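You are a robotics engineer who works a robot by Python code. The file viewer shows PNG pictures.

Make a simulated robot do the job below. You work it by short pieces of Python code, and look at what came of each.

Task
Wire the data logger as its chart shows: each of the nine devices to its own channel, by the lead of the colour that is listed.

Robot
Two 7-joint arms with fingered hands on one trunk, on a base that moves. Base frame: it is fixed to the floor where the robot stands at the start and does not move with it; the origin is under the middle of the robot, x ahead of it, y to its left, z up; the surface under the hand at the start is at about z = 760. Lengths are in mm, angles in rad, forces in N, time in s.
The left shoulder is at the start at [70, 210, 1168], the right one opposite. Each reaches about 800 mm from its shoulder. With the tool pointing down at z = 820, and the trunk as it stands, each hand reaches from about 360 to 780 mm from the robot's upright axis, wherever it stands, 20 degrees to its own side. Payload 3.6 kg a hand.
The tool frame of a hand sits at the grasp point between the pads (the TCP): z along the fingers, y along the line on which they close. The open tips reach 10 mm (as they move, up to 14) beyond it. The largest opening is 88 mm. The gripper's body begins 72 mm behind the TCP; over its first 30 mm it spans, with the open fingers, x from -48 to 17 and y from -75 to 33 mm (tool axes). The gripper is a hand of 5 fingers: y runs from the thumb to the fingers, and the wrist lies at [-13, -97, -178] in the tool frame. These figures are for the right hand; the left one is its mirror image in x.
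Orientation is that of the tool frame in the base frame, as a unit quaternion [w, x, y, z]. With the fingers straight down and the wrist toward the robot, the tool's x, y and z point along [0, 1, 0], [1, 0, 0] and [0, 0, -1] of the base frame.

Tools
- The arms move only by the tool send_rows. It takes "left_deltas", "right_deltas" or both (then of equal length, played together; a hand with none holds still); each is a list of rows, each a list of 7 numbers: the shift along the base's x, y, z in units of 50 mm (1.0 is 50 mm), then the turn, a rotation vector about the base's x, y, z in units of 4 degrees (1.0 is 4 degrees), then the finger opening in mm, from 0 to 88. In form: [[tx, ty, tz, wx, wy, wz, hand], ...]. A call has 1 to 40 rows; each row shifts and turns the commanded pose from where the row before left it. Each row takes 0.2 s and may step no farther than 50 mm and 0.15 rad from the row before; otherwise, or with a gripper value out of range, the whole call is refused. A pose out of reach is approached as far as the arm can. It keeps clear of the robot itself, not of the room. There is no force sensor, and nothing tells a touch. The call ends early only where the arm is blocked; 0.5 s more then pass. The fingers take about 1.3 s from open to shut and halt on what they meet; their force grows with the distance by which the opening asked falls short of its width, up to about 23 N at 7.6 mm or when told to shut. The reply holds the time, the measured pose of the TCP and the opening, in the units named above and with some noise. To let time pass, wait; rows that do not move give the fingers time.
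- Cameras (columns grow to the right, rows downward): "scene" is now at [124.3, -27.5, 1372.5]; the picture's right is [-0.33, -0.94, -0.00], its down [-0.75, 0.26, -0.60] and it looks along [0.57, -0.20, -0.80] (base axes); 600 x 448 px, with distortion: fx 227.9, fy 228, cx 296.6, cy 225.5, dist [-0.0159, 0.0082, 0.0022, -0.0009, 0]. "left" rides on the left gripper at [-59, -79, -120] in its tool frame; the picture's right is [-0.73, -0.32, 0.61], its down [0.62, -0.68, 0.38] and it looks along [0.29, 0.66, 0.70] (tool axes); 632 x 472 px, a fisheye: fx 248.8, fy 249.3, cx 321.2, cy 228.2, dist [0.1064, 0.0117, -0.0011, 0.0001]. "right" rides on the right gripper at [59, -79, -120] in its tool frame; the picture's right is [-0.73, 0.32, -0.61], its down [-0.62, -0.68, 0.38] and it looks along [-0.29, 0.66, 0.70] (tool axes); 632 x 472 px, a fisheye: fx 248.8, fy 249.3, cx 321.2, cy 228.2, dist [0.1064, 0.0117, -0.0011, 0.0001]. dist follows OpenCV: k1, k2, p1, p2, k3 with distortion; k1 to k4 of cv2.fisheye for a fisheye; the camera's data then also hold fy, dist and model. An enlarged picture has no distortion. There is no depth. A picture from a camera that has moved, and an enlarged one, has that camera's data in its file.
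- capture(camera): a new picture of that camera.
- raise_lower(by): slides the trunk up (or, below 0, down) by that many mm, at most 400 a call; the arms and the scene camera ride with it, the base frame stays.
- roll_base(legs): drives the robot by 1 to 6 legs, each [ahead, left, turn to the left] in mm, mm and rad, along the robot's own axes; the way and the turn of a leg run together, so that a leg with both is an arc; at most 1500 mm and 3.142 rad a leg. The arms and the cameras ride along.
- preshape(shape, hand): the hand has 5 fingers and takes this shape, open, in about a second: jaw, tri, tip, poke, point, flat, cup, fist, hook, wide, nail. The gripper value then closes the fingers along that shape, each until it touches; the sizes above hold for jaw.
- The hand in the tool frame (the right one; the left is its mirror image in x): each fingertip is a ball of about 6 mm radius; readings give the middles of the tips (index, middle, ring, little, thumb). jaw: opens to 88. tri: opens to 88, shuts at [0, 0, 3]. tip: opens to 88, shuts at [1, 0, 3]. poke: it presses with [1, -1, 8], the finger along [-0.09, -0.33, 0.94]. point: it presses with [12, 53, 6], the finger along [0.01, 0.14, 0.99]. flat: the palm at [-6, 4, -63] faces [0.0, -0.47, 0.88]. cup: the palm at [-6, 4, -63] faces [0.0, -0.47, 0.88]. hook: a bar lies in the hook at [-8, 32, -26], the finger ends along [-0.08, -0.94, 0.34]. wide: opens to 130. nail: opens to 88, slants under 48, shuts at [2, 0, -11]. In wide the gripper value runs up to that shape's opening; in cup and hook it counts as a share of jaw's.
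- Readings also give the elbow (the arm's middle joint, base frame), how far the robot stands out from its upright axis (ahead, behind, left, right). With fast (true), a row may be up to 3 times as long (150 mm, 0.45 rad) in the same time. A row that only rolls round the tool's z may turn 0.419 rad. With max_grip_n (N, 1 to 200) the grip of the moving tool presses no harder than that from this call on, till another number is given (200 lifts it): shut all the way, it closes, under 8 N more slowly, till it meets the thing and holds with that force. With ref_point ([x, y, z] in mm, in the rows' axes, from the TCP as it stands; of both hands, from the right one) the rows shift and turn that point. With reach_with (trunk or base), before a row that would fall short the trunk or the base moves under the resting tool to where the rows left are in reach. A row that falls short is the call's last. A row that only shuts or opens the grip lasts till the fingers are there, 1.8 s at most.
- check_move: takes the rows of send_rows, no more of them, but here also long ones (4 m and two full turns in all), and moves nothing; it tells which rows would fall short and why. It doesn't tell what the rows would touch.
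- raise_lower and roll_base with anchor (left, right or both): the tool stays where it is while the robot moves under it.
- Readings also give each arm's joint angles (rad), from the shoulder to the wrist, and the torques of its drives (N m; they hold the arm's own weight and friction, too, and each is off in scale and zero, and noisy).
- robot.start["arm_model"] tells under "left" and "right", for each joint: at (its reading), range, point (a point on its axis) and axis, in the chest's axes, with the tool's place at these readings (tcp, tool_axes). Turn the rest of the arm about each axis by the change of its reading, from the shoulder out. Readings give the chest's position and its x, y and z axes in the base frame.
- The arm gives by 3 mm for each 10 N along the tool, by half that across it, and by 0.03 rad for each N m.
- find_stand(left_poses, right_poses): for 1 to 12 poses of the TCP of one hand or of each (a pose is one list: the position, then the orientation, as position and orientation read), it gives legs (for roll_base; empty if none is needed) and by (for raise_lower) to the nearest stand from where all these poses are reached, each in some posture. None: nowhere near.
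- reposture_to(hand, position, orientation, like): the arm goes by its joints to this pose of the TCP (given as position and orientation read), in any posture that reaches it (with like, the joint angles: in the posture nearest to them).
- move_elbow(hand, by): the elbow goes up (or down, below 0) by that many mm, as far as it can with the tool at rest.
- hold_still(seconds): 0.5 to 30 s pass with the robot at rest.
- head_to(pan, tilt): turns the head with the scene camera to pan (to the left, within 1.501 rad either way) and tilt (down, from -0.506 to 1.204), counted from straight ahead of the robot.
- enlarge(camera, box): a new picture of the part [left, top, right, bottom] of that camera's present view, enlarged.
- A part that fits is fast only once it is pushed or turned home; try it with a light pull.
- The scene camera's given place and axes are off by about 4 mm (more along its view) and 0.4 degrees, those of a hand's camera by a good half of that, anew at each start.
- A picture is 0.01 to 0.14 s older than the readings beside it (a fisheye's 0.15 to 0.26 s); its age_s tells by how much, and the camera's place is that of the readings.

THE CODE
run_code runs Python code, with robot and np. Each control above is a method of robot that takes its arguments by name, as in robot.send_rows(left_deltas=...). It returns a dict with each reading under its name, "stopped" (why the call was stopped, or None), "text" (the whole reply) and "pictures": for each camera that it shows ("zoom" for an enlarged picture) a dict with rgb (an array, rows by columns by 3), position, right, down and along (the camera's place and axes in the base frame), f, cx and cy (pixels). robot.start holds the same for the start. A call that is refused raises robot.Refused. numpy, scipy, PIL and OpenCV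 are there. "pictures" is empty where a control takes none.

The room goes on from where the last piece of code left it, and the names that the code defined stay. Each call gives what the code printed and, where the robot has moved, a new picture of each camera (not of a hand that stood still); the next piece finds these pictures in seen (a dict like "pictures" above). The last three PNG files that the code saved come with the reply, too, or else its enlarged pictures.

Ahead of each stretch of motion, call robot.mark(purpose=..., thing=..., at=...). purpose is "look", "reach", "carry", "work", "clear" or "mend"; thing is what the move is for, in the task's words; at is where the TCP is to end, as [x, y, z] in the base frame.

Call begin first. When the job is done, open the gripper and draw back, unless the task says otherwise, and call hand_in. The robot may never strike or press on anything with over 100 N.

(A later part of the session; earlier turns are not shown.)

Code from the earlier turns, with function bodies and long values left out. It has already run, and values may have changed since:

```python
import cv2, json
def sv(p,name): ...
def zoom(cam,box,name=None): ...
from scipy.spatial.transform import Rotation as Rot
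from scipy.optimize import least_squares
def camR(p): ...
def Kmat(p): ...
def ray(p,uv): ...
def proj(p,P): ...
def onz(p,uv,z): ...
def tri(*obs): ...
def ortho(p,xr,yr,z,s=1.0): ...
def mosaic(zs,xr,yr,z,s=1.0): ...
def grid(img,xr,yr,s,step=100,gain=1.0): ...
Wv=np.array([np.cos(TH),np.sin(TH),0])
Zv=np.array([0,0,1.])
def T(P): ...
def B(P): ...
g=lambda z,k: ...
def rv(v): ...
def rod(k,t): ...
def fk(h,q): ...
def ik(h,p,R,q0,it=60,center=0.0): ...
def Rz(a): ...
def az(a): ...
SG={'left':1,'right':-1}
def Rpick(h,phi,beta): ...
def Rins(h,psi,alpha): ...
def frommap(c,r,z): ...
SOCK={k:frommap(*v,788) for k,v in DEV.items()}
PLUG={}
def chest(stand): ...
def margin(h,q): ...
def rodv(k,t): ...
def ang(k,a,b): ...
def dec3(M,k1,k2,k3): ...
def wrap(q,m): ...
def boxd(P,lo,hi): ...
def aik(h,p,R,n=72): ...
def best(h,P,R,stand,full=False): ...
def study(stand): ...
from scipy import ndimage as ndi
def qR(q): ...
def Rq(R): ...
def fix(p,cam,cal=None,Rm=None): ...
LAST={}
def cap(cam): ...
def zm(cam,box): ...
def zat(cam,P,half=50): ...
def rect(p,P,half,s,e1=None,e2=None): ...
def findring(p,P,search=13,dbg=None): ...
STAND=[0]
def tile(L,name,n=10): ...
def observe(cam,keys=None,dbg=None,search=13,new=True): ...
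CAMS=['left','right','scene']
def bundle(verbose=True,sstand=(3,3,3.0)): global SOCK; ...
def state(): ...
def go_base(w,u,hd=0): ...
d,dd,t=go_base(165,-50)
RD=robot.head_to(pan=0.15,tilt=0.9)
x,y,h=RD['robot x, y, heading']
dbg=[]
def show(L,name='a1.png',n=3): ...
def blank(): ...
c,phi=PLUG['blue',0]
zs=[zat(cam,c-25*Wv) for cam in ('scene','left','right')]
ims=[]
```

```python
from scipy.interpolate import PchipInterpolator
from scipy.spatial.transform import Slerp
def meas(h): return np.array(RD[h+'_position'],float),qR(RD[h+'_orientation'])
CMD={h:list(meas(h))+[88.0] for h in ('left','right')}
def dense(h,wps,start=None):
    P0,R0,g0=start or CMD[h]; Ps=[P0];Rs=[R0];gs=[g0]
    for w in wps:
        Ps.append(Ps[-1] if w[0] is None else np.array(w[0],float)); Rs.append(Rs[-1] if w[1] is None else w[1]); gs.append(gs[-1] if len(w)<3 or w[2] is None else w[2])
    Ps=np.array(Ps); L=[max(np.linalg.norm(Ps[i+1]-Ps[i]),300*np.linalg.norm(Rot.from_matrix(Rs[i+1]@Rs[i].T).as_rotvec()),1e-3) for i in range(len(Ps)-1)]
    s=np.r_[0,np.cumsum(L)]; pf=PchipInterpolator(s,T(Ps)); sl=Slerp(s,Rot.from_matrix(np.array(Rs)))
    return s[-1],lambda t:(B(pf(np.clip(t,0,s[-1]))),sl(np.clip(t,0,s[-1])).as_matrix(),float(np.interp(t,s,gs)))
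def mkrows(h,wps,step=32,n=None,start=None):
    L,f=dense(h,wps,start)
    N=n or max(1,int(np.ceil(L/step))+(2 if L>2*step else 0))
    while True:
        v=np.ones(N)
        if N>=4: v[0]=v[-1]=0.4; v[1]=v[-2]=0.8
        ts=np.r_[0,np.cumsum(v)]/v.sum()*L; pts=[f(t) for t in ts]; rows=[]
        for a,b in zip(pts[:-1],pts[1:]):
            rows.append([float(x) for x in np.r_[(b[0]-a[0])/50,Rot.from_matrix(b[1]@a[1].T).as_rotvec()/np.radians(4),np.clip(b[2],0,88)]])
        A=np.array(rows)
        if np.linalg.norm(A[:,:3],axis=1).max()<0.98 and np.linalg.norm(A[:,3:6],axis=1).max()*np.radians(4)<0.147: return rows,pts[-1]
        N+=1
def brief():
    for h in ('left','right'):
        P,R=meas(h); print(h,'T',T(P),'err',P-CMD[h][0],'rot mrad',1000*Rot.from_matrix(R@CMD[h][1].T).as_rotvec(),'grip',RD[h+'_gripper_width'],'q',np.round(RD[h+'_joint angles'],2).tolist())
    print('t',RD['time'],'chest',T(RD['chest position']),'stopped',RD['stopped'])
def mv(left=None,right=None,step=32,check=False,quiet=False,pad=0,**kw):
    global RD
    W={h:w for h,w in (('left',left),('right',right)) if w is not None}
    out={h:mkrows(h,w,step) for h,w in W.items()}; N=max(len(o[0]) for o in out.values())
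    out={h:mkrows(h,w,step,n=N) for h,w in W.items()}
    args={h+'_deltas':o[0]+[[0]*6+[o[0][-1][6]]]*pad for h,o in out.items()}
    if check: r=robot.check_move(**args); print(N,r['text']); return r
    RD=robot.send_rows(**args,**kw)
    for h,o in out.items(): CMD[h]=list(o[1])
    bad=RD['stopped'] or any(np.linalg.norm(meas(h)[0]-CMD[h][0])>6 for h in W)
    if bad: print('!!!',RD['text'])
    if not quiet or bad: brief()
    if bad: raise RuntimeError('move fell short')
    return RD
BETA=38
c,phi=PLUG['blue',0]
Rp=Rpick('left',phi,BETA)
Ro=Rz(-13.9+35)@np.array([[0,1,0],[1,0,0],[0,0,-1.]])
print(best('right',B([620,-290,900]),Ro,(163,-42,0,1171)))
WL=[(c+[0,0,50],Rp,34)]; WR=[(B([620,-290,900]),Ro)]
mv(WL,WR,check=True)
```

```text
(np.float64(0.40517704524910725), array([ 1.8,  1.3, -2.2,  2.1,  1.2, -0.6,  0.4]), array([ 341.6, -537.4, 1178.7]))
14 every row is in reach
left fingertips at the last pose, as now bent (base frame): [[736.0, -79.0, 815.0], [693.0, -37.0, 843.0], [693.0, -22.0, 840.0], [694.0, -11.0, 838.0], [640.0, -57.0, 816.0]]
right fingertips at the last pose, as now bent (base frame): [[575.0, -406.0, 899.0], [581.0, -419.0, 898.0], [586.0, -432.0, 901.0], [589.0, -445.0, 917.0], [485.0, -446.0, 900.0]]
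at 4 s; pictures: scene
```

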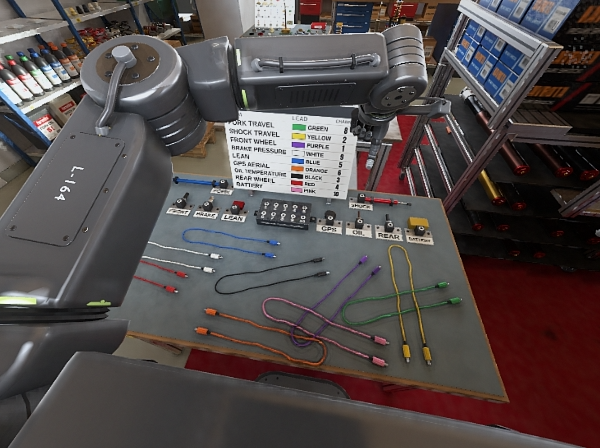

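```python
robot.mark(purpose='reach',thing='blue lead, first plug',at=[float(x) for x in c+[0,0,50]])
mv(WL,WR)
print(RD['left_fingertips'])
for cam in ('scene','left','right'):
    o=observe(cam); print(cam,len(o),np.mean([v['Q']-SOCK[k] for k,v in o.items()],0))
bundle()
P,R=meas('left')
show([zat('right',P-20*R[:,2],55)],'a1.png');show([zat('left',P,75)],'a2.png');show([zat('scene',P)],'a3.png')
```

```text
left T [685.4 100.9 817.2] err [ 0.5  1.6 -0.3] rot mrad [1.1 2.2 0.6] grip 32.6 q [1.25, 0.99, -1.88, 1.82, 0.38, -0.29, 1.91]
right T [ 618.9 -289.2  900.7] err [-0.9  1.   0.7] rot mrad [-3.3  2.3 -5.6] grip 87.9 q [-0.94, 2.0, 0.5, 2.15, 1.1, -0.44, 0.61]
t 8.3 chest [ 170.1  -45.7 1169.1] stopped None
[[-0.4, 23.3, 4.4], [7.3, -2.7, -39.4], [21.3, -5.7, -46.4], [30.9, -6.4, -52.1], [0.6, -24.3, 3.3]]
scene 17 [0.1 0.2 0. ]
left 13 [-0.8  1.6  0. ]
right 13 [-3.1 -1.1  0. ]
rms 0.14 n 143 z dev 786.51 z log 792.88 sd [1.4 0.9 0.8]
left [ 0.8 -0.5  0.2  0.6  4.1  2.8] +- [1.1 1.  0.9 1.1 1.5 1.5]
right [ 0.8  0.3 -1.   2.3 -3.   1.8] +- [1.1 0.9 0.9 1.7 1.3 1.3]
scene [ 0.9 -1.3 -9.2 -0.4 -0.2  0. ] +- [1.5 1.6 1.5 1.9 1.9 1.5]
stands [[-0.1, -0.3, 0.4], [0.0, 0.0, -0.0]] view rms [0.07, 0.06, 0.12, 0.34, 0.52, 0.33]
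at 8 s; pictures: scene, right, left, a1.png, a2.png, a3.png
```

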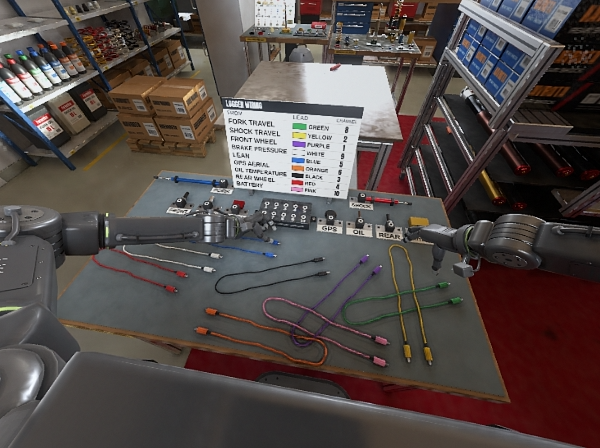

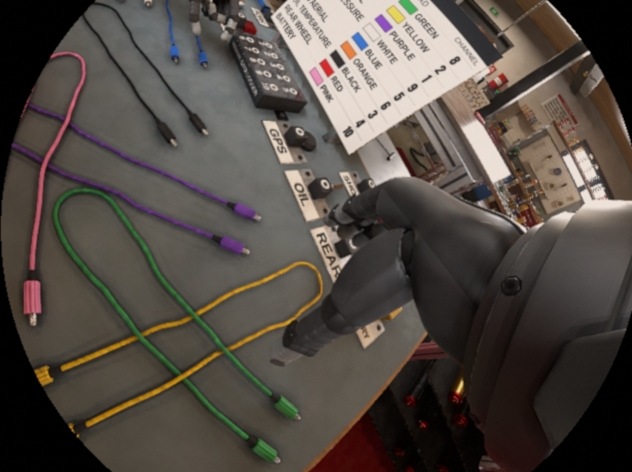

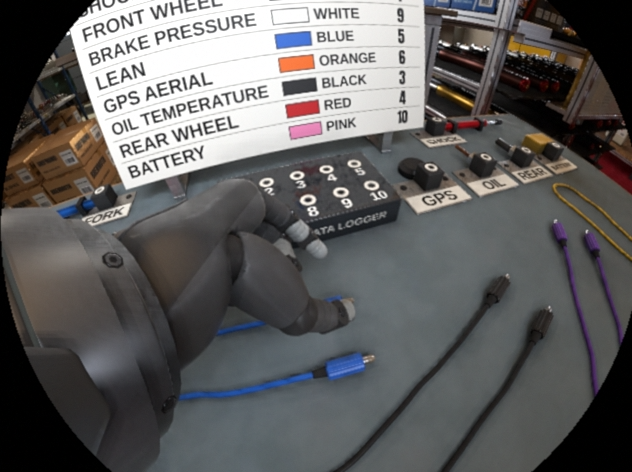

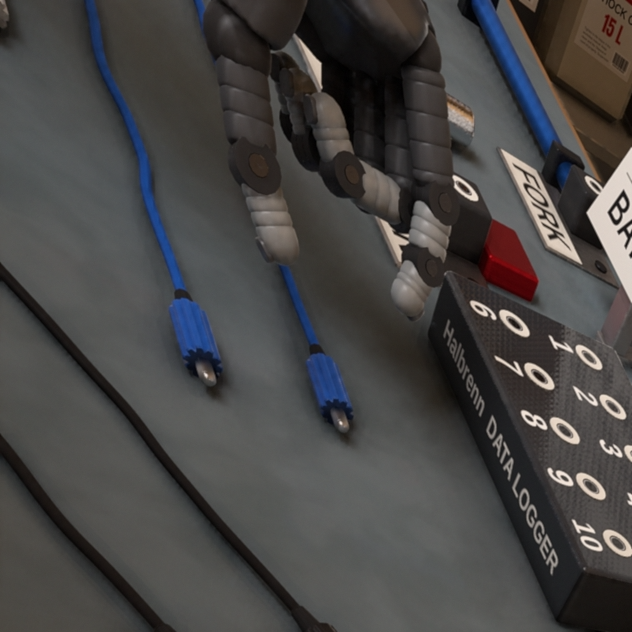

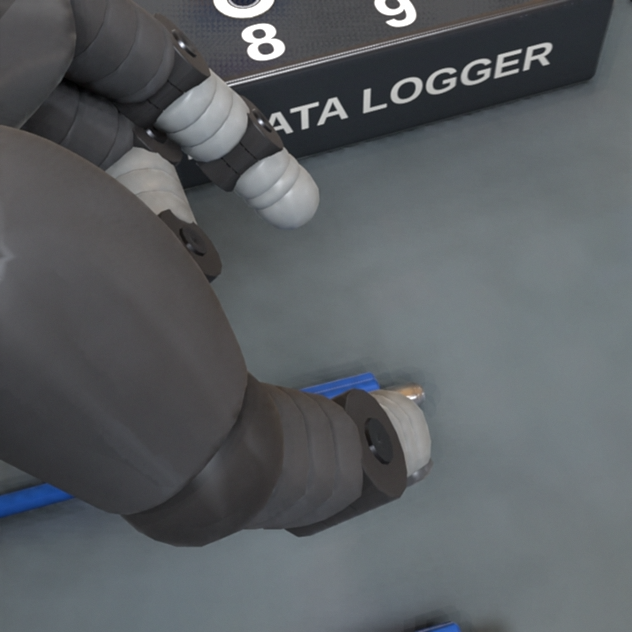

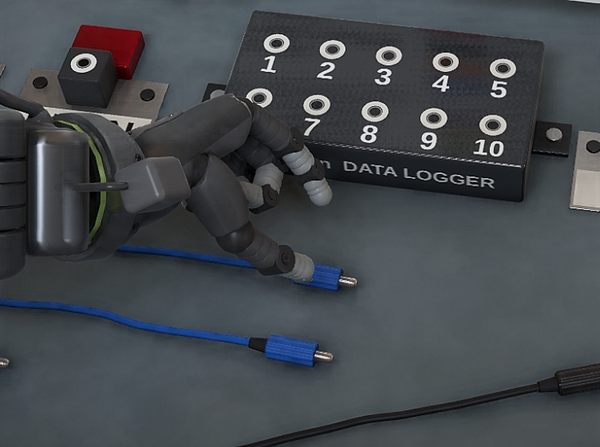

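```python
zr=zat('right',P-20*R[:,2],55);zl=zat('left',P,75);zs_=zat('scene',P)
def tool(X,h='left'):
    P,R=meas(h); return R.T@(X-P)
for n,a,b in [('index tip',(408,296),(292,201)),('index DIP',(434,266),(262,125)),('index PIP',(446,201),(183,42)),('thumb IP',(258,166),(378,440)),('mid DIP',(347,175),(195,240)),('mid PIP',(404,208),(155,135))]:
    X,e=tri((zr,a),(zl,b)); print(n,tool(X),e,'dz',round(X[2]-P[2],1))
def plane_tool(z,uv,ax,val):
    d=R.T@ray(z,uv); o=R.T@(z['position']-P); X=o+d*(val-o[ax])/d[ax]; return X,round((R@X)[2],1)
print('ring DIP',plane_tool(zr,(308,150),0,18),'little',plane_tool(zr,(289,120),0,30))
print('pin tip',tri((zr,(344,428)),(zl,(424,394)),(zs_,(357,282))))
zr2=zat('right',P-30*R[:,2],25); show([g(zr2,2.0)],'a1.png')
ft=np.array(RD['left_fingertips'])
im=zr['rgb'].copy(); im2=zl['rgb'].copy()
for z,i in ((zr,im),(zl,im2)):
    for f in ft:
        X=P+R@f; uv=proj(z,X); cv2.circle(i,tuple(int(a) for a in uv),int(6*z['f']/((X-z['position'])@z['along'])),(255,0,0),1)
show([im,im2],'a2.png')
```

```text
index tip [-0.5 23.4  5.3] [0.7, 0.7] dz -3.9
index DIP [-6.7 31.  -6.5] [0.8, 0.8] dz 9.2
index PIP [ -9.8  34.9 -27.6] [0.0, 0.0] dz 27.7
thumb IP [ -6.1 -30.1 -12. ] [0.4, 0.4] dz 13.3
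mid DIP [  2.5   3.7 -23.8] [1.1, 1.1] dz 17.2
mid PIP [  3.7  25.9 -23.3] [1.5, 1.5] dz 16.0
ring DIP (array([ 18. ,  -4.9, -28.3]), np.float64(11.2)) little (array([ 30. ,  -6.7, -36.8]), np.float64(10.5))
pin tip (array([687.4, -90.1, 764.8]), [0.1, 0.3, 0.4])
at 8 s; pictures: a1.png, a2.png
```

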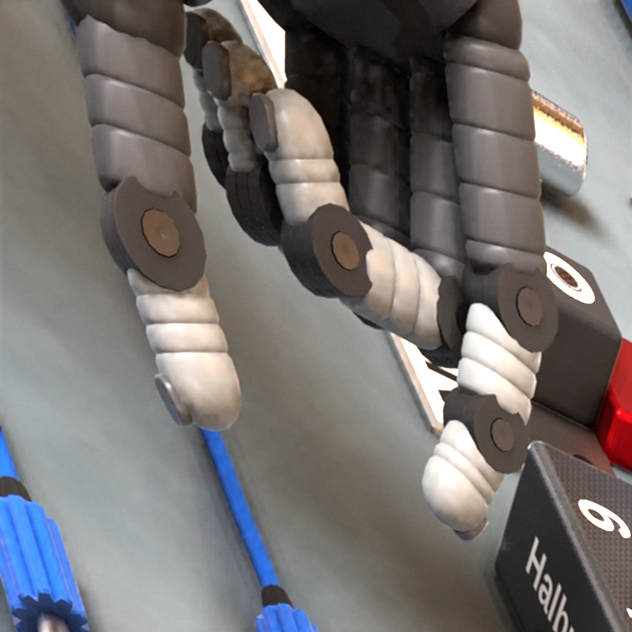

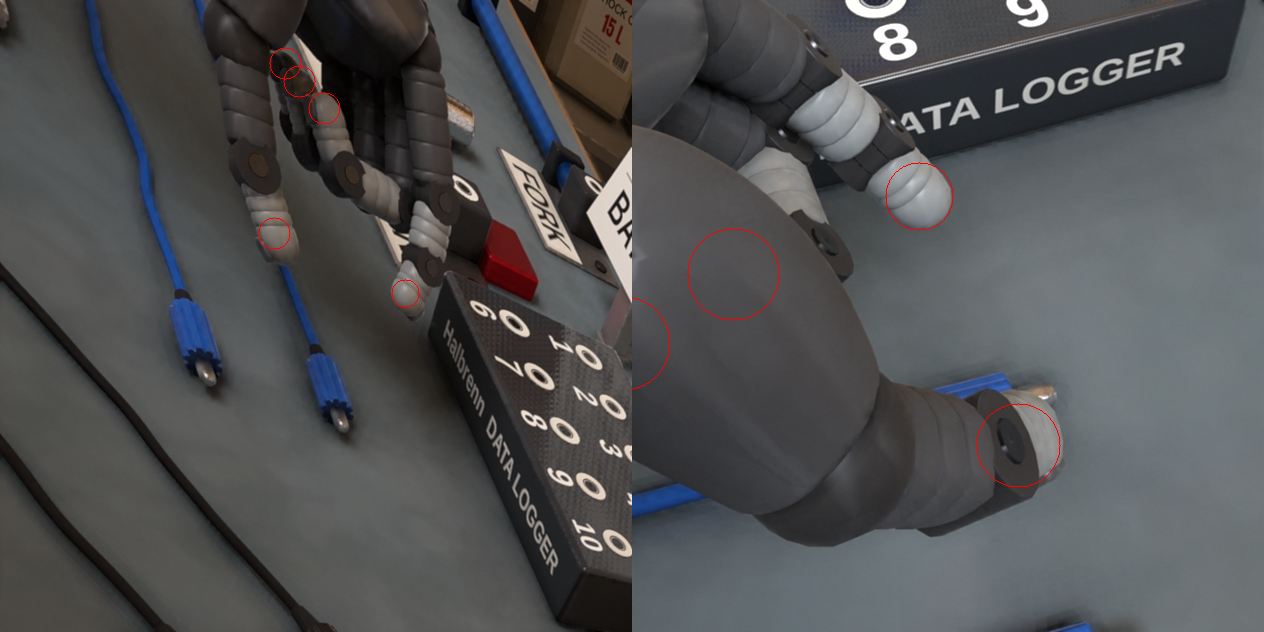

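```python
DIM=dict(rb=6.5,Lb=13.0,rp=2.5,Lt=23.0)
CH={'blue':(20,70,170),'red':(170,20,30),'green':(30,130,50),'yellow':(210,160,10),'purple':(100,30,160),'pink':(220,110,170),'orange':(220,90,15)}
def plugness(rgb,col):
    f=cv2.GaussianBlur(rgb.astype(np.float32),(0,0),1.0)
    if col=='black': return -np.log(f.mean(2)+12)
    if col=='white': return np.log(f.mean(2)+12)
    v=np.array(CH[col],float); v=v/v.sum()-1/3; ch=(f+4)/(f+4).sum(2,keepdims=True)-1/3
    return np.clip(ch@v/(v@v),-0.1,0.8).astype(np.float32)
def unit(v): return v/np.linalg.norm(v)
def contour(c,a,o,D,sel=None):
    v=unit(c-o); n=unit(np.cross(a,v)); m=np.cross(n,a); m=m*np.sign(-(m@v)); pts=[];nr=[];kind=[]
    ap=unit(a-(a@v)*v)
    for sg in (1,-1):
        for s in np.linspace(-D['Lb']+2,D['Lb']-2,10): pts.append(c+s*a+sg*D['rb']*n); nr.append(sg*n); kind.append(0)
        for s in np.linspace(D['Lb']+4,D['Lt']-D['rp'],3): pts.append(c+s*a+sg*D['rp']*n); nr.append(sg*n); kind.append(1)
    for t in np.radians([-60,-40,-20,0,20,40,60]):
        d=np.cos(t)*ap+np.sin(t)*n; pts.append(c+(D['Lt']-D['rp'])*a+D['rp']*d); nr.append(d); kind.append(1)
    for e in (1,-1):
        sm=np.sign((m@ap)*e)
        for t in np.radians([-60,-50,-40,40,50,60]):
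            d=np.cos(t)*m*sm+np.sin(t)*n; tg=-np.sin(t)*m*sm+np.cos(t)*n; q=unit(np.cross(tg,v)); q*=np.sign(q@ap*e)
            pts.append(c+e*D['Lb']*a+(D['rb']-0.5)*d); nr.append(q); kind.append(2)
    return np.array(pts),np.array(nr),np.array(kind)
def hidden(pts,o,occ):
    hid=np.zeros(len(pts),bool)
    for C,r in occ:
        d=pts-o; L=np.linalg.norm(d,axis=1); d=d/L[:,None]; t=d@(C-o); hid|=(np.linalg.norm(o+d*t[:,None]-C,axis=1)<r)&(t<L+r)
    return hid
def fitplug(zs,col,c,a,prior=None,occ=(),dims=False,sched=(3,2,1.2,0.8),name='a1.png'):
    D=dict(DIM); zs=[z for z in zs if z is not None]; M=[plugness(z['rgb'],col) for z in zs]; G=[cv2.GaussianBlur(z['rgb'].astype(np.float32),(0,0),1.0) for z in zs]
    c=np.array(c,float);a=unit(np.array(a,float))
    for w in sched:
        meas_=[]
        for z,m,gi in zip(zs,M,G):
            pts,nr,kind=contour(c,a,z['position'],D); ts=np.arange(-w,w+1e-6,0.08); uv=proj(z,(pts[:,None]+nr[:,None]*ts[None,:,None]).reshape(-1,3)).reshape(len(pts),-1,2).astype(np.float32)
            h_,w_=m.shape; ok=(uv.min((1,2))>1)&(uv[...,0].max(1)<w_-2)&(uv[...,1].max(1)<h_-2)&~hidden(pts,z['position'],occ)
            pm=cv2.remap(m,uv[...,0],uv[...,1],cv2.INTER_CUBIC); pg=cv2.remap(gi,uv[...,0],uv[...,1],cv2.INTER_CUBIC)
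            e0=-np.gradient(ndi.gaussian_filter1d(pm,1.5,axis=1),axis=1); e1=np.linalg.norm(np.gradient(ndi.gaussian_filter1d(np.log(pg.clip(0)+15),1.5,axis=1),axis=1),axis=2)
            e=np.where((kind==1)[:,None],e1,e0)*np.exp(-0.5*(ts/w/0.9)**2); k=e.argmax(1); ok&=(e.max(1)>0.008)&(k>0)&(k<len(ts)-1)
            X=pts+nr*ts[k][:,None]; dd=X-z['position']; dist=np.linalg.norm(dd,axis=1); sg=(0.12+dist*0.0005)*np.where(kind==1,1.6,1.0)
            meas_.append((z,ok,dd/dist[:,None],sg,X))
        e1_=unit(np.cross(a,[0.3,0.5,0.8]));e2_=np.cross(a,e1_)
        def un(x):
            Dd=dict(D)
            if dims: Dd=dict(rb=x[5],Lb=x[6],rp=x[7],Lt=x[8])
            return c+x[:3],unit(a+x[3]/20*e1_+x[4]/20*e2_),Dd
        def res(x):
            cc,aa,Dd=un(x); out=[]
            for z,ok,dd,sg,X in meas_:
                pts,nr,kind=contour(cc,aa,z['position'],Dd); v=pts-z['position']; q=dd*(v*dd).sum(1)[:,None]-v; out.append(((q*nr).sum(1)/sg)[ok])
            out.append(x[:5]/10)
            if prior: out.append(np.ravel(prior(cc,aa)))
            return np.concatenate(out)
        f=least_squares(res,np.r_[np.zeros(5),[D[k] for k in ('rb','Lb','rp','Lt')] if dims else []],loss='cauchy',f_scale=1.5 if w<1.5 else 4); c,a,D=un(f.x)
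    ims=[]
    for z,ok,dd,sg,X in meas_:
        pts,nr,kind=contour(c,a,z['position'],D); ctr=proj(z,c+3*a); px=z['f']/((c-z['position'])@z['along']); S=400/(px*56)
        im=cv2.warpAffine(z['rgb'],np.array([[S,0,200-S*ctr[0]],[0,S,200-S*ctr[1]]]),(400,400),flags=cv2.INTER_CUBIC)
        for uv,o_ in zip(proj(z,pts),ok): cv2.circle(im,tuple(int(round(t*16)) for t in (uv-ctr)*S+200),20,(0,255,255) if o_ else (255,0,0),-1,cv2.LINE_AA,4)
        ims.append(im)
    if name: show(ims,name)
    n=sum(int(m[1].sum()) for m in meas_); r_=f.fun[:n]
    return dict(c=c,a=a,D=D,n=n,inl=float((np.abs(r_)<2).mean().round(2)),ims=ims)
for i in (0,1):
    c,phi=PLUG['blue',i]; c=c-[0,0,2.5]
    zs=[zat(cam,c) for cam in (('scene','right','left') if i else ('right',))]
    if i:
        o=fitplug(zs,'blue',c,az(phi),dims=True,sched=(4,3,2,1.2,0.8,0.8)); print(o['c'],o['a']*100,{k:round(v,2) for k,v in o['D'].items()},o['n'],o['inl'])
```

```text
[648.2 -54.1 764.5] [-32.8 -94.4   3. ] {'rb': np.float64(6.29), 'Lb': np.float64(13.01), 'rp': np.float64(-0.13), 'Lt': np.float64(22.17)} 134 1.0
at 8 s; pictures: a1.png
```

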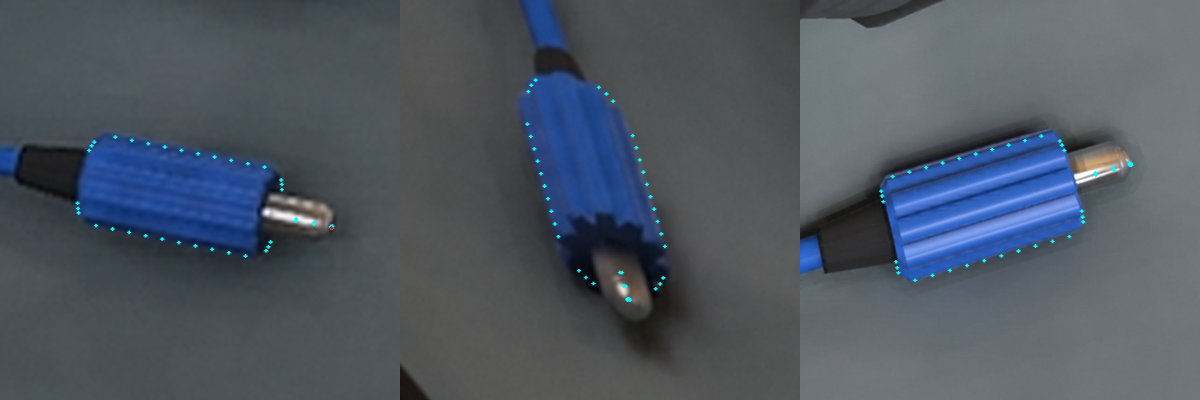

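```python
DIM.update(rb=6.3,Lb=13.0,rp=2.5,Lt=23.0); ZP=764.5
import inspect
_contour=contour
USEPIN=[False]
_hidden=hidden
def hidden(pts,o,occ):
    h=_hidden(pts,o,occ)
    if not USEPIN[0]: h=h|(KIND==1)
    return h
KIND=contour(np.array([0,0,0.]),np.array([1,0,0.]),np.array([10,100,100.]),DIM)[2]
def fingers(h='left'):
    P,R=meas(h); ft=np.array(RD[h+'_fingertips']); i,t=ft[0],ft[4]; sx=SG[h]
    L=[(i,7.5),(i+[-1*sx,4,-5],7),(i+[-1*sx,8,-11],8),(t,8.5),(t+[0,-3,-8],9),(t+[0,-6,-15],11),(t+[0,-7,-25],11),(t+[0,-7,-35],12),(np.array([0,-30,-48]),16),(np.array([0,-30,-65]),18)]
    return [(P+R@np.array(p,float),r) for p,r in L]
def ontable(c,a): return [(c[2]-ZP)/0.5,a[2]/0.02]
c,phi=PLUG['blue',0]; c=c.copy(); c[2]=ZP; c+=[4,0,0]
o=fitplug([zat(cam,c) for cam in ('scene','right','left')],'blue',c,az(phi),prior=ontable,occ=fingers(),sched=(4,3,2,1.2,0.8)); print(o['c'],o['a']*100,o['n'],o['inl'],phi,np.degrees(np.arctan2(o['a'][1],o['a'][0])))
```

```text
[694.  -68.7 764.3] [-28.9 -95.7   0.2] 55 1.0 -102.87500155961237 -106.80171308302863
at 8 s; pictures: a1.png
```

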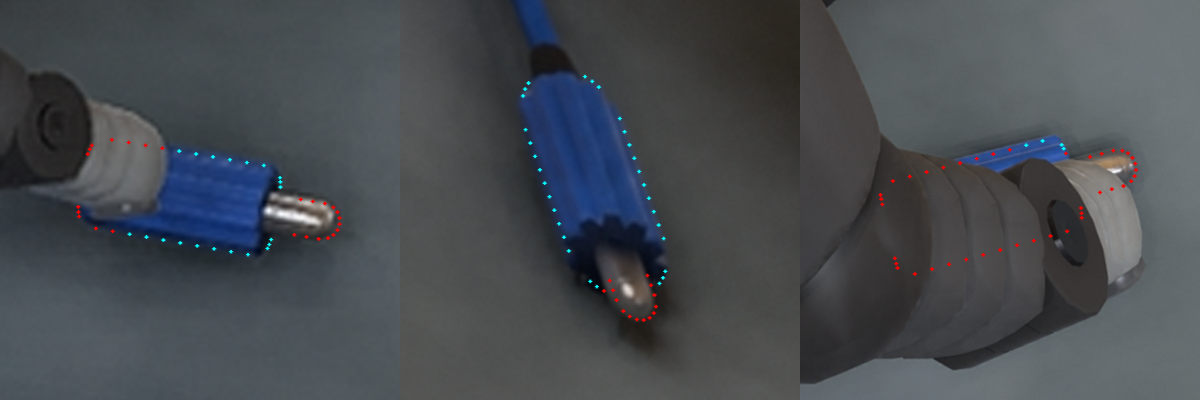

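```python
BETA=40; PIN=np.array([0,0,4.0]); SG_=-3.0
def azof(a): return float(np.degrees(np.arctan2(a[1],a[0])))
def pickpose(c,a,h='left',beta=None,s=None,dz=0.8):
    R=Rpick(h,azof(a),BETA if beta is None else beta); return c+(SG_ if s is None else s)*az(azof(a))+[0,0,dz]-R@PIN,R
Pp,Rp=pickpose(o['c'],o['a'],dz=1.5); tgt=o
robot.mark(purpose='reach',thing='blue lead, first plug',at=[float(x) for x in Pp])
mv([(Pp+[0,0,18],Rp,28),(Pp,Rp,26)],step=14)
def tipsinfo(c,a,h='left'):
    P,R=meas(h); ft=np.array(RD[h+'_fingertips']); p=az(azof(a)); n=np.cross(Zv,p)
    for nm,f in (('index',ft[0]),('thumb',ft[4])):
        d=P+R@f-c; print(nm,'along %.1f across %.1f up %.1f'%(d@p,d@n,d[2]),f)
tipsinfo(o['c'],o['a'])
for cam in CAMS: cap(cam)
o2=fitplug([zat(cam,o['c']) for cam in ('scene','right','left')],'blue',o['c'],o['a'],occ=fingers(),sched=(2,1.2,0.8)); print(o2['c'],o2['a']*100)
show([zat('right',Pp+[0,0,10],30),zat('left',Pp,60)],'a2.png')
```

```text
left T [689.  105.9 769.3] err [-1.3  0.6  0.4] rot mrad [-0.6 -3.8  4.9] grip 25.0 q [1.11, 0.92, -1.83, 1.61, 0.35, -0.09, 1.86]
right T [ 618.6 -289.3  900.8] err [-1.2  1.   0.8] rot mrad [-3.3  2.3 -5.6] grip 87.9 q [-0.94, 2.0, 0.5, 2.15, 1.1, -0.44, 0.61]
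t 10.0 chest [ 168.9  -45.2 1169.4] stopped None
index along -3.6 across 15.9 up 3.0 [-0.5 17.3  3. ]
thumb along -3.6 across -19.0 up 3.3 [ -0.6 -17.6   2.6]
[694.2 -68.4 764.8] [-35.1 -93.6  -1.3]
at 10 s; pictures: scene, left, a1.png, a2.png
```

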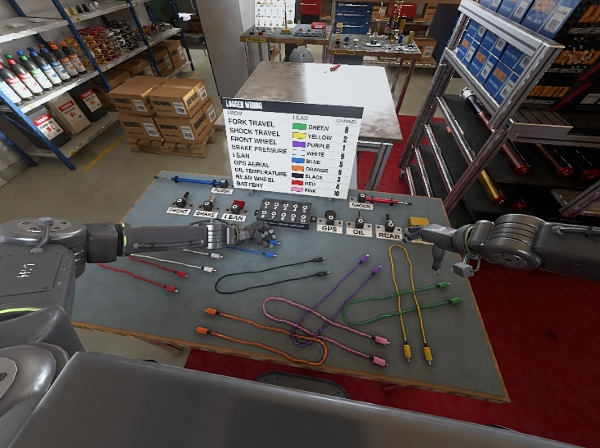

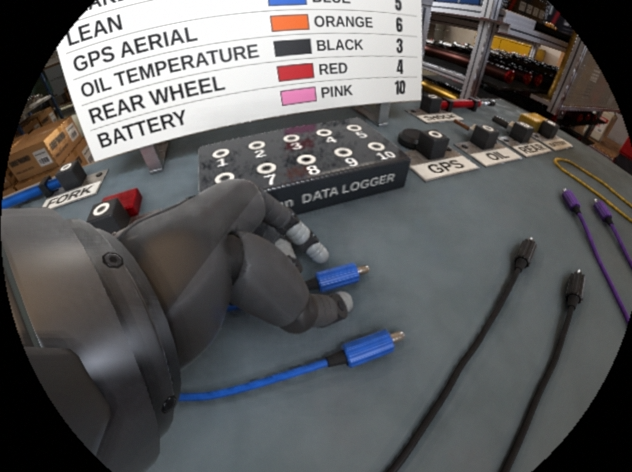

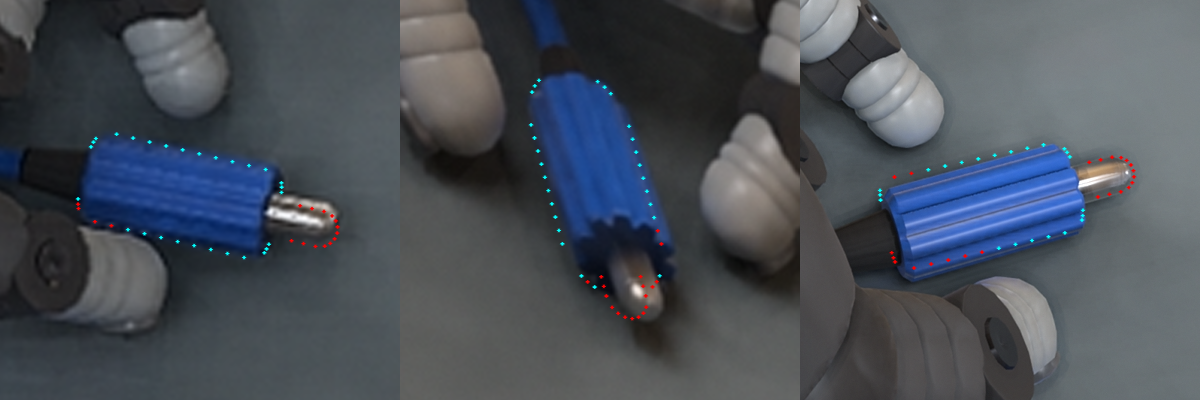

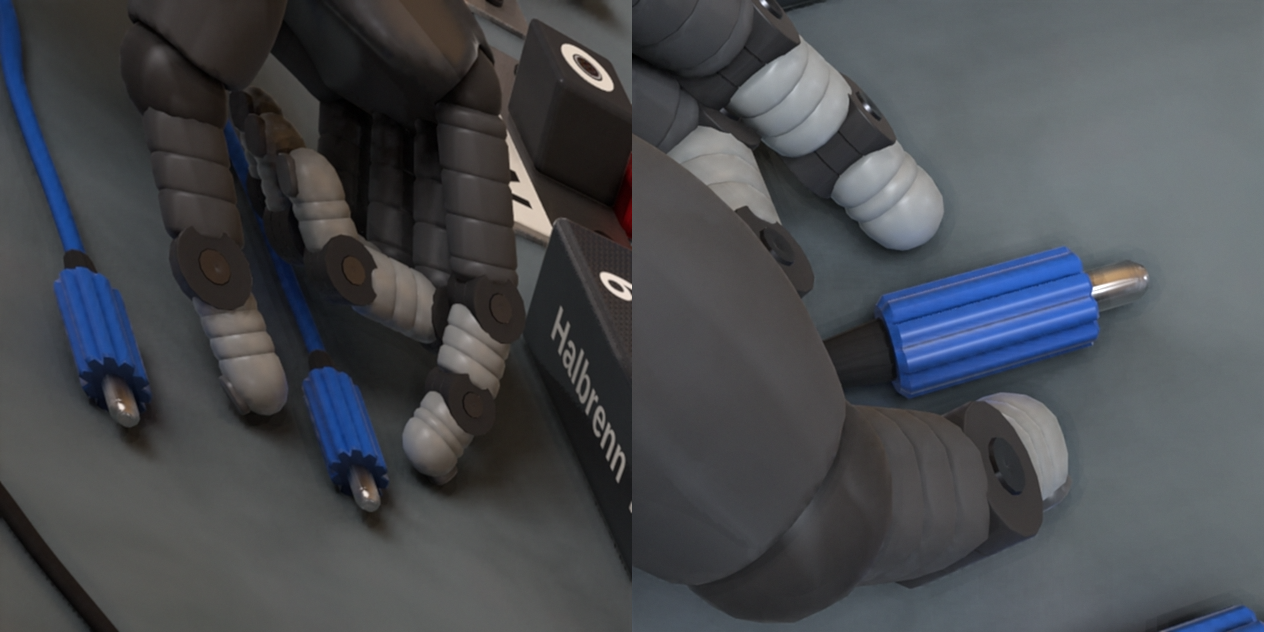

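```python
def ontable(c,a): return [(c[2]-ZP)/0.5,(a[2]-0.025)/0.01]
p_=az(azof(o['a'])); n_=np.cross(Zv,p_)
mv([(CMD['left'][0]+1.5*n_+[0,0,-2.0],None,20)],quiet=True)
def grip(v,h='left',**kw):
    global RD
    RD=robot.send_rows(**{h+'_deltas':[[0,0,0,0,0,0,float(v)]]},**kw); CMD[h][2]=float(v)
grip(0); brief(); tipsinfo(o['c'],o['a'])
for cam in CAMS: cap(cam)
o2=fitplug([zat(cam,o['c']) for cam in ('scene','right','left')],'blue',o['c'],o['a'],occ=fingers(),sched=(3,2,1.2,0.8)); print(o2['c'],o2['a']*100)
show([zat('right',Pp+[0,0,10],30),zat('left',Pp,60)],'a2.png')
```

```text
left T [690.9 106.1 768.3] err [-0.8  0.8  1.4] rot mrad [-2.2  1.2 -3.1] grip 13.7 q [1.13, 0.92, -1.85, 1.6, 0.36, -0.08, 1.86]
right T [ 618.6 -289.3  900.8] err [-1.2  1.   0.8] rot mrad [-3.3  2.3 -5.6] grip 87.9 q [-0.94, 2.0, 0.5, 2.15, 1.1, -0.44, 0.61]
t 11.9 chest [ 168.8  -45.2 1169.4] stopped None
index along -4.4 across 9.6 up 3.9 [-1.2  9.1  1.1]
thumb along -3.8 across -8.6 up 4.2 [-1.9 -9.1  1.3]
[693.8 -69.7 766.8] [-31.2 -94.9   5.5]
at 12 s; pictures: scene, left, a1.png, a2.png
```

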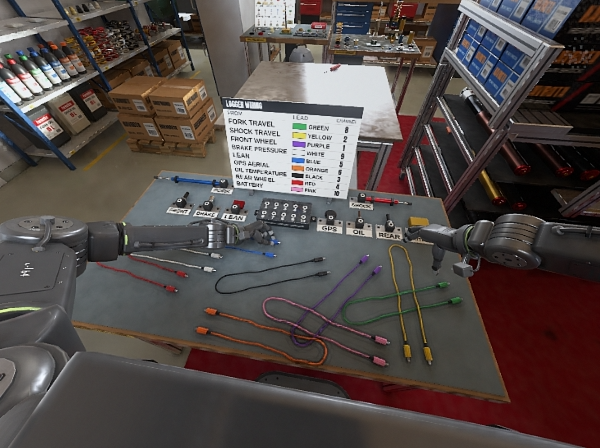

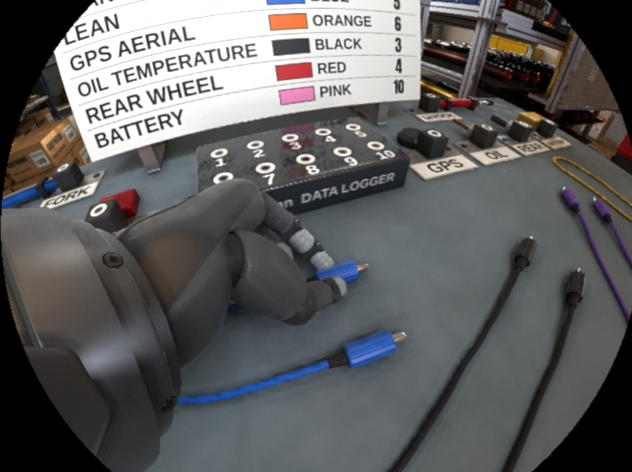

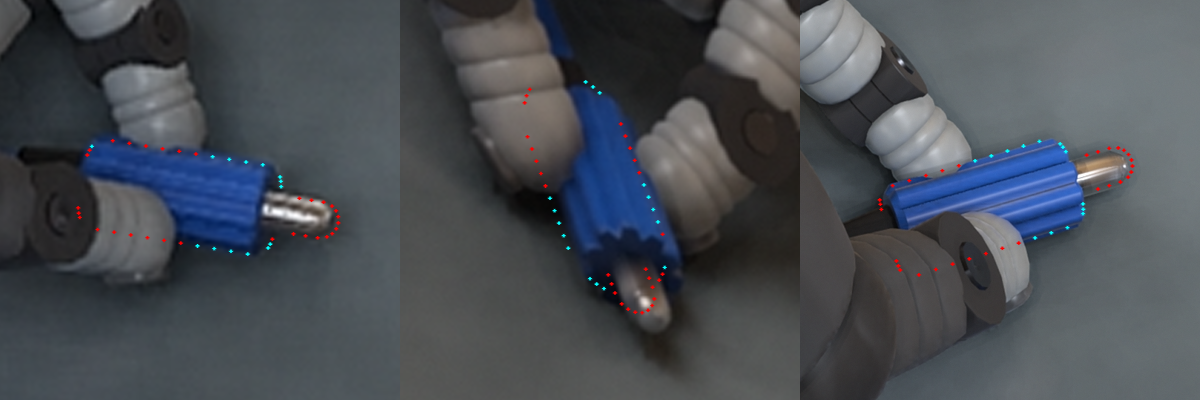

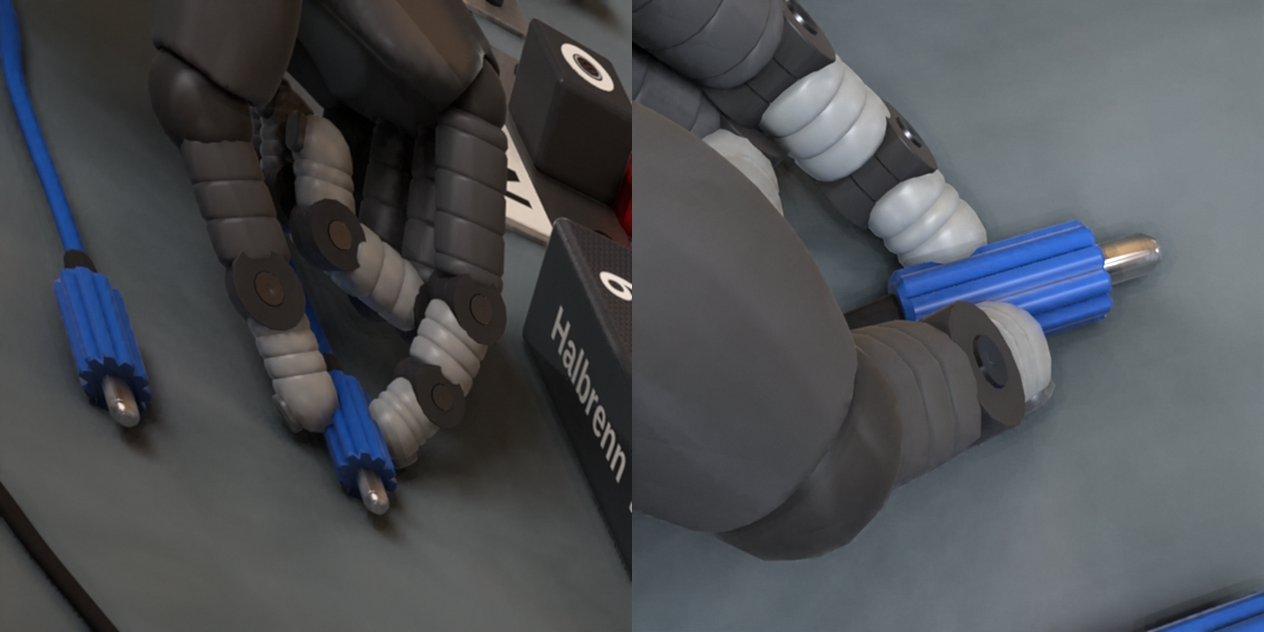

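```python
def sethold(c,a,h='left'):
    global HOLD
    P,R=meas(h); HOLD=(R.T@(c-P),R.T@a); print('hold c',HOLD[0],'a',HOLD[1]*100,'alpha %.1f'%np.degrees(np.arctan2(-SG[h]*HOLD[1][0],HOLD[1][2])))
def align(a,b):
    k=np.cross(a,b); s=np.linalg.norm(k); return np.eye(3) if s<1e-9 else rod(k/s,np.arctan2(s,a@b))
def inspose(k,psi,hgt,h='left',off=(0,0,0)):
    a=HOLD[1]; R=Rins(h,psi-13.9,np.degrees(np.arctan2(-SG[h]*a[0],a[2]))); R=align(R@a,-Zv)@R
    tip=HOLD[0]+DIM['Lt']*a; return SOCK[k]+[0,0,hgt]+np.array(off)-R@tip,R
sethold(o2['c']-[0,0,0.7],unit(az(-107.5)+[0,0,0.035]))
Pi,Ri=inspose('LEAN',-50,18); P0,R0,_=CMD['left']
def mixR(A,Bm,t): return rv(t*Rot.from_matrix(Bm@A.T).as_rotvec())@A
WL=[(P0+[0,0,30],R0),(B([715,160,850]),mixR(R0,Ri,0.45)),(Pi+B([-15,-10,18]),Ri),(Pi,Ri)]
r_=mv(WL,check=True)
if 'every row' in r_['text']:
    robot.mark(purpose='carry',thing='blue lead to LEAN',at=[float(x) for x in Pi]); mv(WL,step=28)
    for cam in CAMS: cap(cam)
    P,R=meas('left'); o3=fitplug([zat(cam,P+R@HOLD[0]) for cam in ('scene','right','left')],'blue',P+R@HOLD[0],R@HOLD[1],occ=fingers(),sched=(4,3,2,1.2,0.8)); sethold(o3['c'],o3['a'])
    show([zat('right',P,40),zat('left',P-[0,0,15],70),zat('scene',P)],'a2.png')
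```

```text
hold c [-4.  -0.4  6.2] a [-78.7  -0.9  61.7] alpha 51.9
21 every row is in reach
left fingertips at the last pose, as now bent (base frame): [[847.0, 56.0, 832.0], [811.0, 52.0, 869.0], [814.0, 55.0, 884.0], [815.0, 57.0, 895.0], [838.0, 71.0, 832.0]]
left T [803.8 264.3 832.7] err [ 1.3  0.8 -1.8] rot mrad [ 3.8  1.1 -2.6] grip 12.9 q [1.5, 0.89, -2.17, 1.59, -0.13, -0.58, 0.88]
right T [ 619.  -288.8  901.2] err [-0.7  1.4  1.2] rot mrad [-3.3  2.3 -5.6] grip 87.9 q [-0.92, 2.0, 0.49, 2.16, 1.12, -0.44, 0.6]
t 17.0 chest [ 169.8  -45.4 1164.7] stopped None
hold c [-2.9 -1.1  6.9] a [-82.4  -1.3  56.6] alpha 55.5
Traceback (most recent call last):
  File "code26", line 19, in <module>
    show([zat('right',P,40),zat('left',P-[0,0,15],70),zat('scene',P)],'a2.png')
    ~~~~^^^^^^^^^^^^^^^^^^^^^^^^^^^^^^^^^^^^^^^^^^^^^^^^^^^^^^^^^^^^^^^^^^^^^^^
  File "code18", line 3, in show
    L=[x['rgb'] if isinstance(x,dict) else x for x in L]; H=max(x.shape[0] for x in L); W=max(x.shape[1] for x in L)
                                                            ~~~^^^^^^^^^^^^^^^^^^^^^^^
  File "code18", line 3, in <genexpr>
    L=[x['rgb'] if isinstance(x,dict) else x for x in L]; H=max(x.shape[0] for x in L); W=max(x.shape[1] for x in L)
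                                                                ^^^^^^^
AttributeError: 'NoneType' object has no attribute 'shape'
at 17 s; pictures: scene, left, a1.png
```

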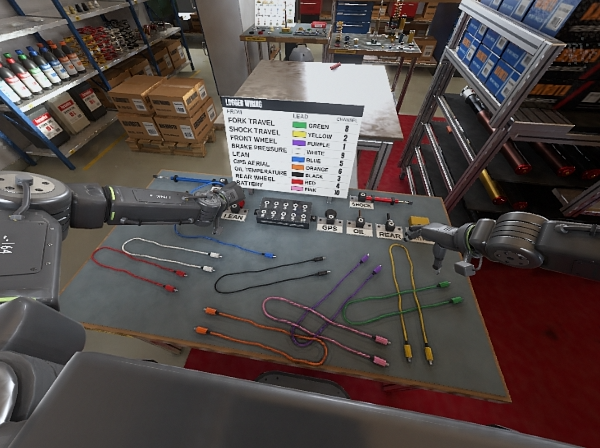

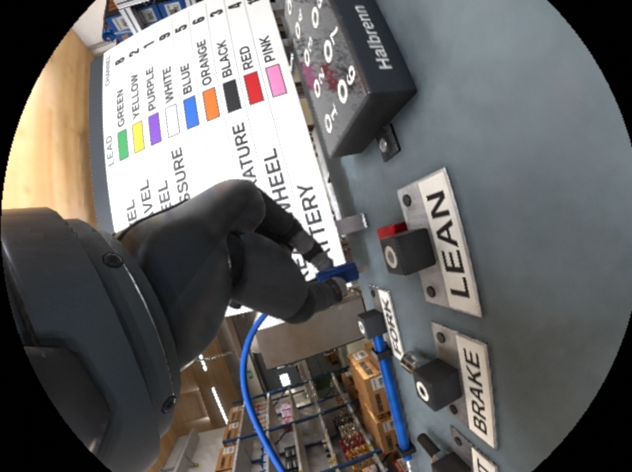

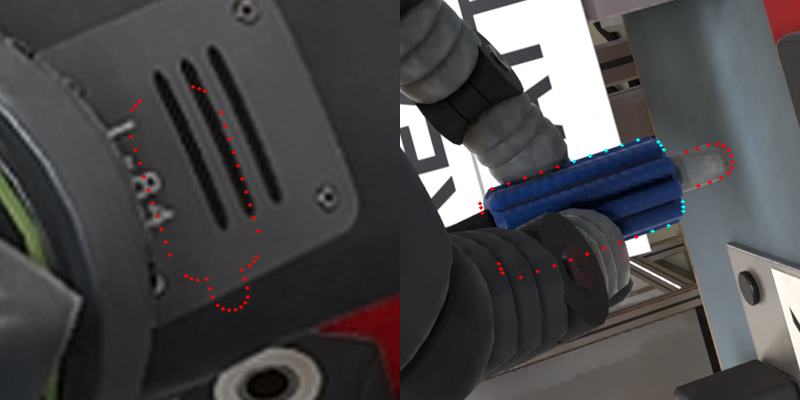

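```python
def show(L,name='a1.png',n=3):
    L=[x['rgb'] if isinstance(x,dict) else x for x in L if x is not None]; H=max(x.shape[0] for x in L); W=max(x.shape[1] for x in L)
    tile([np.pad(x,((0,H-x.shape[0]),(0,W-x.shape[1]),(0,0))) for x in L],name,min(n,len(L)))
CT={'left':(np.array([-59,-79,-120.]),np.array([[-0.73,-0.32,0.61],[0.62,-0.68,0.38],[0.29,0.66,0.70]]).T),'right':(np.array([59,-79,-120.]),np.array([[-0.73,0.32,-0.61],[-0.62,-0.68,0.38],[-0.29,0.66,0.70]]).T)}
def vcam(h,P,R):
    p=dict(LAST[h]); p['position']=P+R@CT[h][0]; p['right'],p['down'],p['along']=(R@CT[h][1]).T; return p
RDN=np.array([[0,1,0],[1,0,0],[0,0,-1.]])
tg=np.array([SOCK[k]+[0,0,25] for k in ('FORK','FRONT','BRAKE','LEAN',1,10,'GPS','OIL')]+[PLUG['red',1][0],PLUG['white',0][0],PLUG['black',0][0]])
for pos,yaw,pitch in [((620,-290,900),65,0),((640,-260,900),75,10),((660,-250,900),65,20),((680,-240,910),60,25)]:
    Rr=Rz(-13.9+yaw)@rod(np.array([0,1.,0]),-np.radians(pitch))@RDN; v=vcam('right',B(pos),Rr)
    b=best('right',B(pos),Rr,(163,-42,0,1168)); print(pos,yaw,pitch,'cam',T(v['position']),round(b[0],2),b[1]); print(proj(v,tg).round(0).astype(int).tolist())
show([zat('left',P-[0,0,15],70)],'a2.png')
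```

```text
(620, -290, 900) 65 0 cam [ 533.1 -336.7 1020. ] 0.6 [ 1.5  1.3 -1.8  1.9  1.9 -0.8 -0.7]
[[380, 88], [346, 46], [349, 61], [353, 79], [368, 109], [361, 139], [371, 183], [379, 237], [238, 10], [277, 48], [276, 146]]
(640, -260, 900) 75 10 cam [ 557.5 -340.  1004.5] 0.68 [ 1.5  1.2 -1.8  1.8 -0.9  0.7  2. ]
[[374, 146], [344, 105], [346, 118], [348, 135], [361, 162], [353, 189], [361, 233], [367, 288], [245, 62], [278, 100], [265, 187]]
(660, -250, 900) 65 20 cam [ 557.8 -329.5  985.7] 0.74 [ 1.3  1.2 -1.7  1.8 -0.8  0.5  1.9]
[[318, 143], [282, 106], [286, 118], [291, 134], [308, 160], [304, 188], [320, 231], [336, 286], [176, 66], [215, 104], [213, 196]]
(680, -240, 910) 60 25 cam [ 567.7 -316.4  985.4] 0.75 [ 0.8  1.1 -1.1  1.8  2.1 -0.6 -1. ]
[[285, 145], [247, 108], [252, 121], [257, 137], [276, 163], [272, 193], [291, 237], [311, 294], [134, 70], [175, 108], [175, 207]]
at 17 s; pictures: a2.png
```

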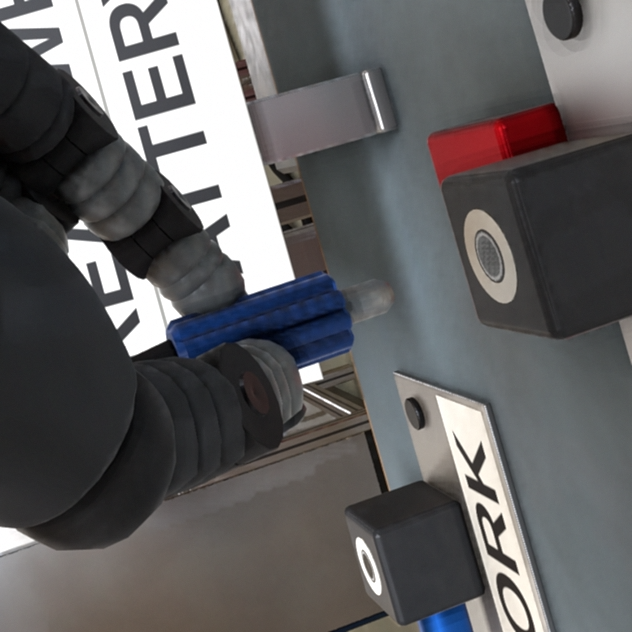

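```python
Ro=Rz(-13.9+60)@rod(np.array([0,1.,0]),-np.radians(25))@RDN
robot.mark(purpose='look',thing='pin over socket, from the side',at=[float(x) for x in B([680,-240,910])])
mv(right=[(B([680,-240,910]),Ro)])
dbg=[]
for cam in ('scene','left','right'):
    o=observe(cam,dbg=dbg,search=6); print(cam,list(o),np.mean([v['Q']-SOCK[k] for k,v in o.items()],0))
bundle()
def camtool(h='left'):
    p=LAST[h]; 
    return p
P,R=meas('left'); o3=fitplug([zat(cam,P+R@HOLD[0]) for cam in ('right','left')],'blue',P+R@HOLD[0],R@HOLD[1],occ=fingers(),sched=(4,3,2,1.2,0.8)); sethold(o3['c'],o3['a'])
print('tip-sock',T(o3['c']+23*o3['a']-SOCK['LEAN']),T(o3['a'])*100)
show([zat('right',P+[0,0,10],40)],'a2.png')
```

```text
left T [804.1 264.  832.7] err [ 1.5  0.4 -1.8] rot mrad [ 6.  -0.2 -1.9] grip 12.8 q [1.49, 0.89, -2.17, 1.59, -0.13, -0.58, 0.88]
right T [ 678.4 -238.5  911.7] err [-1.2  1.8  1.7] rot mrad [-1.2  5.5 -3.6] grip 87.9 q [-1.01, 2.37, 0.24, 1.82, 1.09, 0.55, 0.5]
t 19.4 chest [ 169.4  -45.9 1166.7] stopped None
scene ['FORK', 'LEAN', 'GPS', 'OIL', 'REAR', 'SHOCK', 1, 2, 3, 4, 5, 6, 7, 8, 9, 10] [0.1 0.1 0. ]
left ['FORK', 'BRAKE', 'LEAN', 1, 2, 3, 4, 5, 6, 7, 8] [ 2.  -0.7  0. ]
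right ['BRAKE', 'LEAN', 'GPS', 'OIL', 'REAR', 1, 2, 3, 4, 5, 6, 7, 8, 9, 10] [2.2 2.9 0. ]
rms 0.14 n 185 z dev 787.07 z log 793.51 sd [0.5 0.4 0.4]
left [ 0.5 -1.  -0.6  0.5  4.1  4.3] +- [0.4 0.4 0.6 0.9 1.  0.9]
right [ 1.3  0.6 -1.4  1.9 -3.6  2.6] +- [0.5 0.6 0.6 1.2 1.  0.9]
scene [  1.4  -2.  -10.6  -0.8  -0.8   1.1] +- [1.1 1.3 0.8 1.7 1.4 1. ]
stands [[0.1, -0.5, 0.4], [-0.0, 0.0, -0.0]] view rms [0.08, 0.06, 0.1, 0.5, 0.49, 0.27]
hold c [-2.6 -0.1  7.7] a [-79.7   2.   60.3] alpha 52.9
tip-sock [ 2.7  0.7 15.8] [   0.4   -2.8 -100. ]
at 19 s; pictures: scene, right, a1.png, a2.png
```

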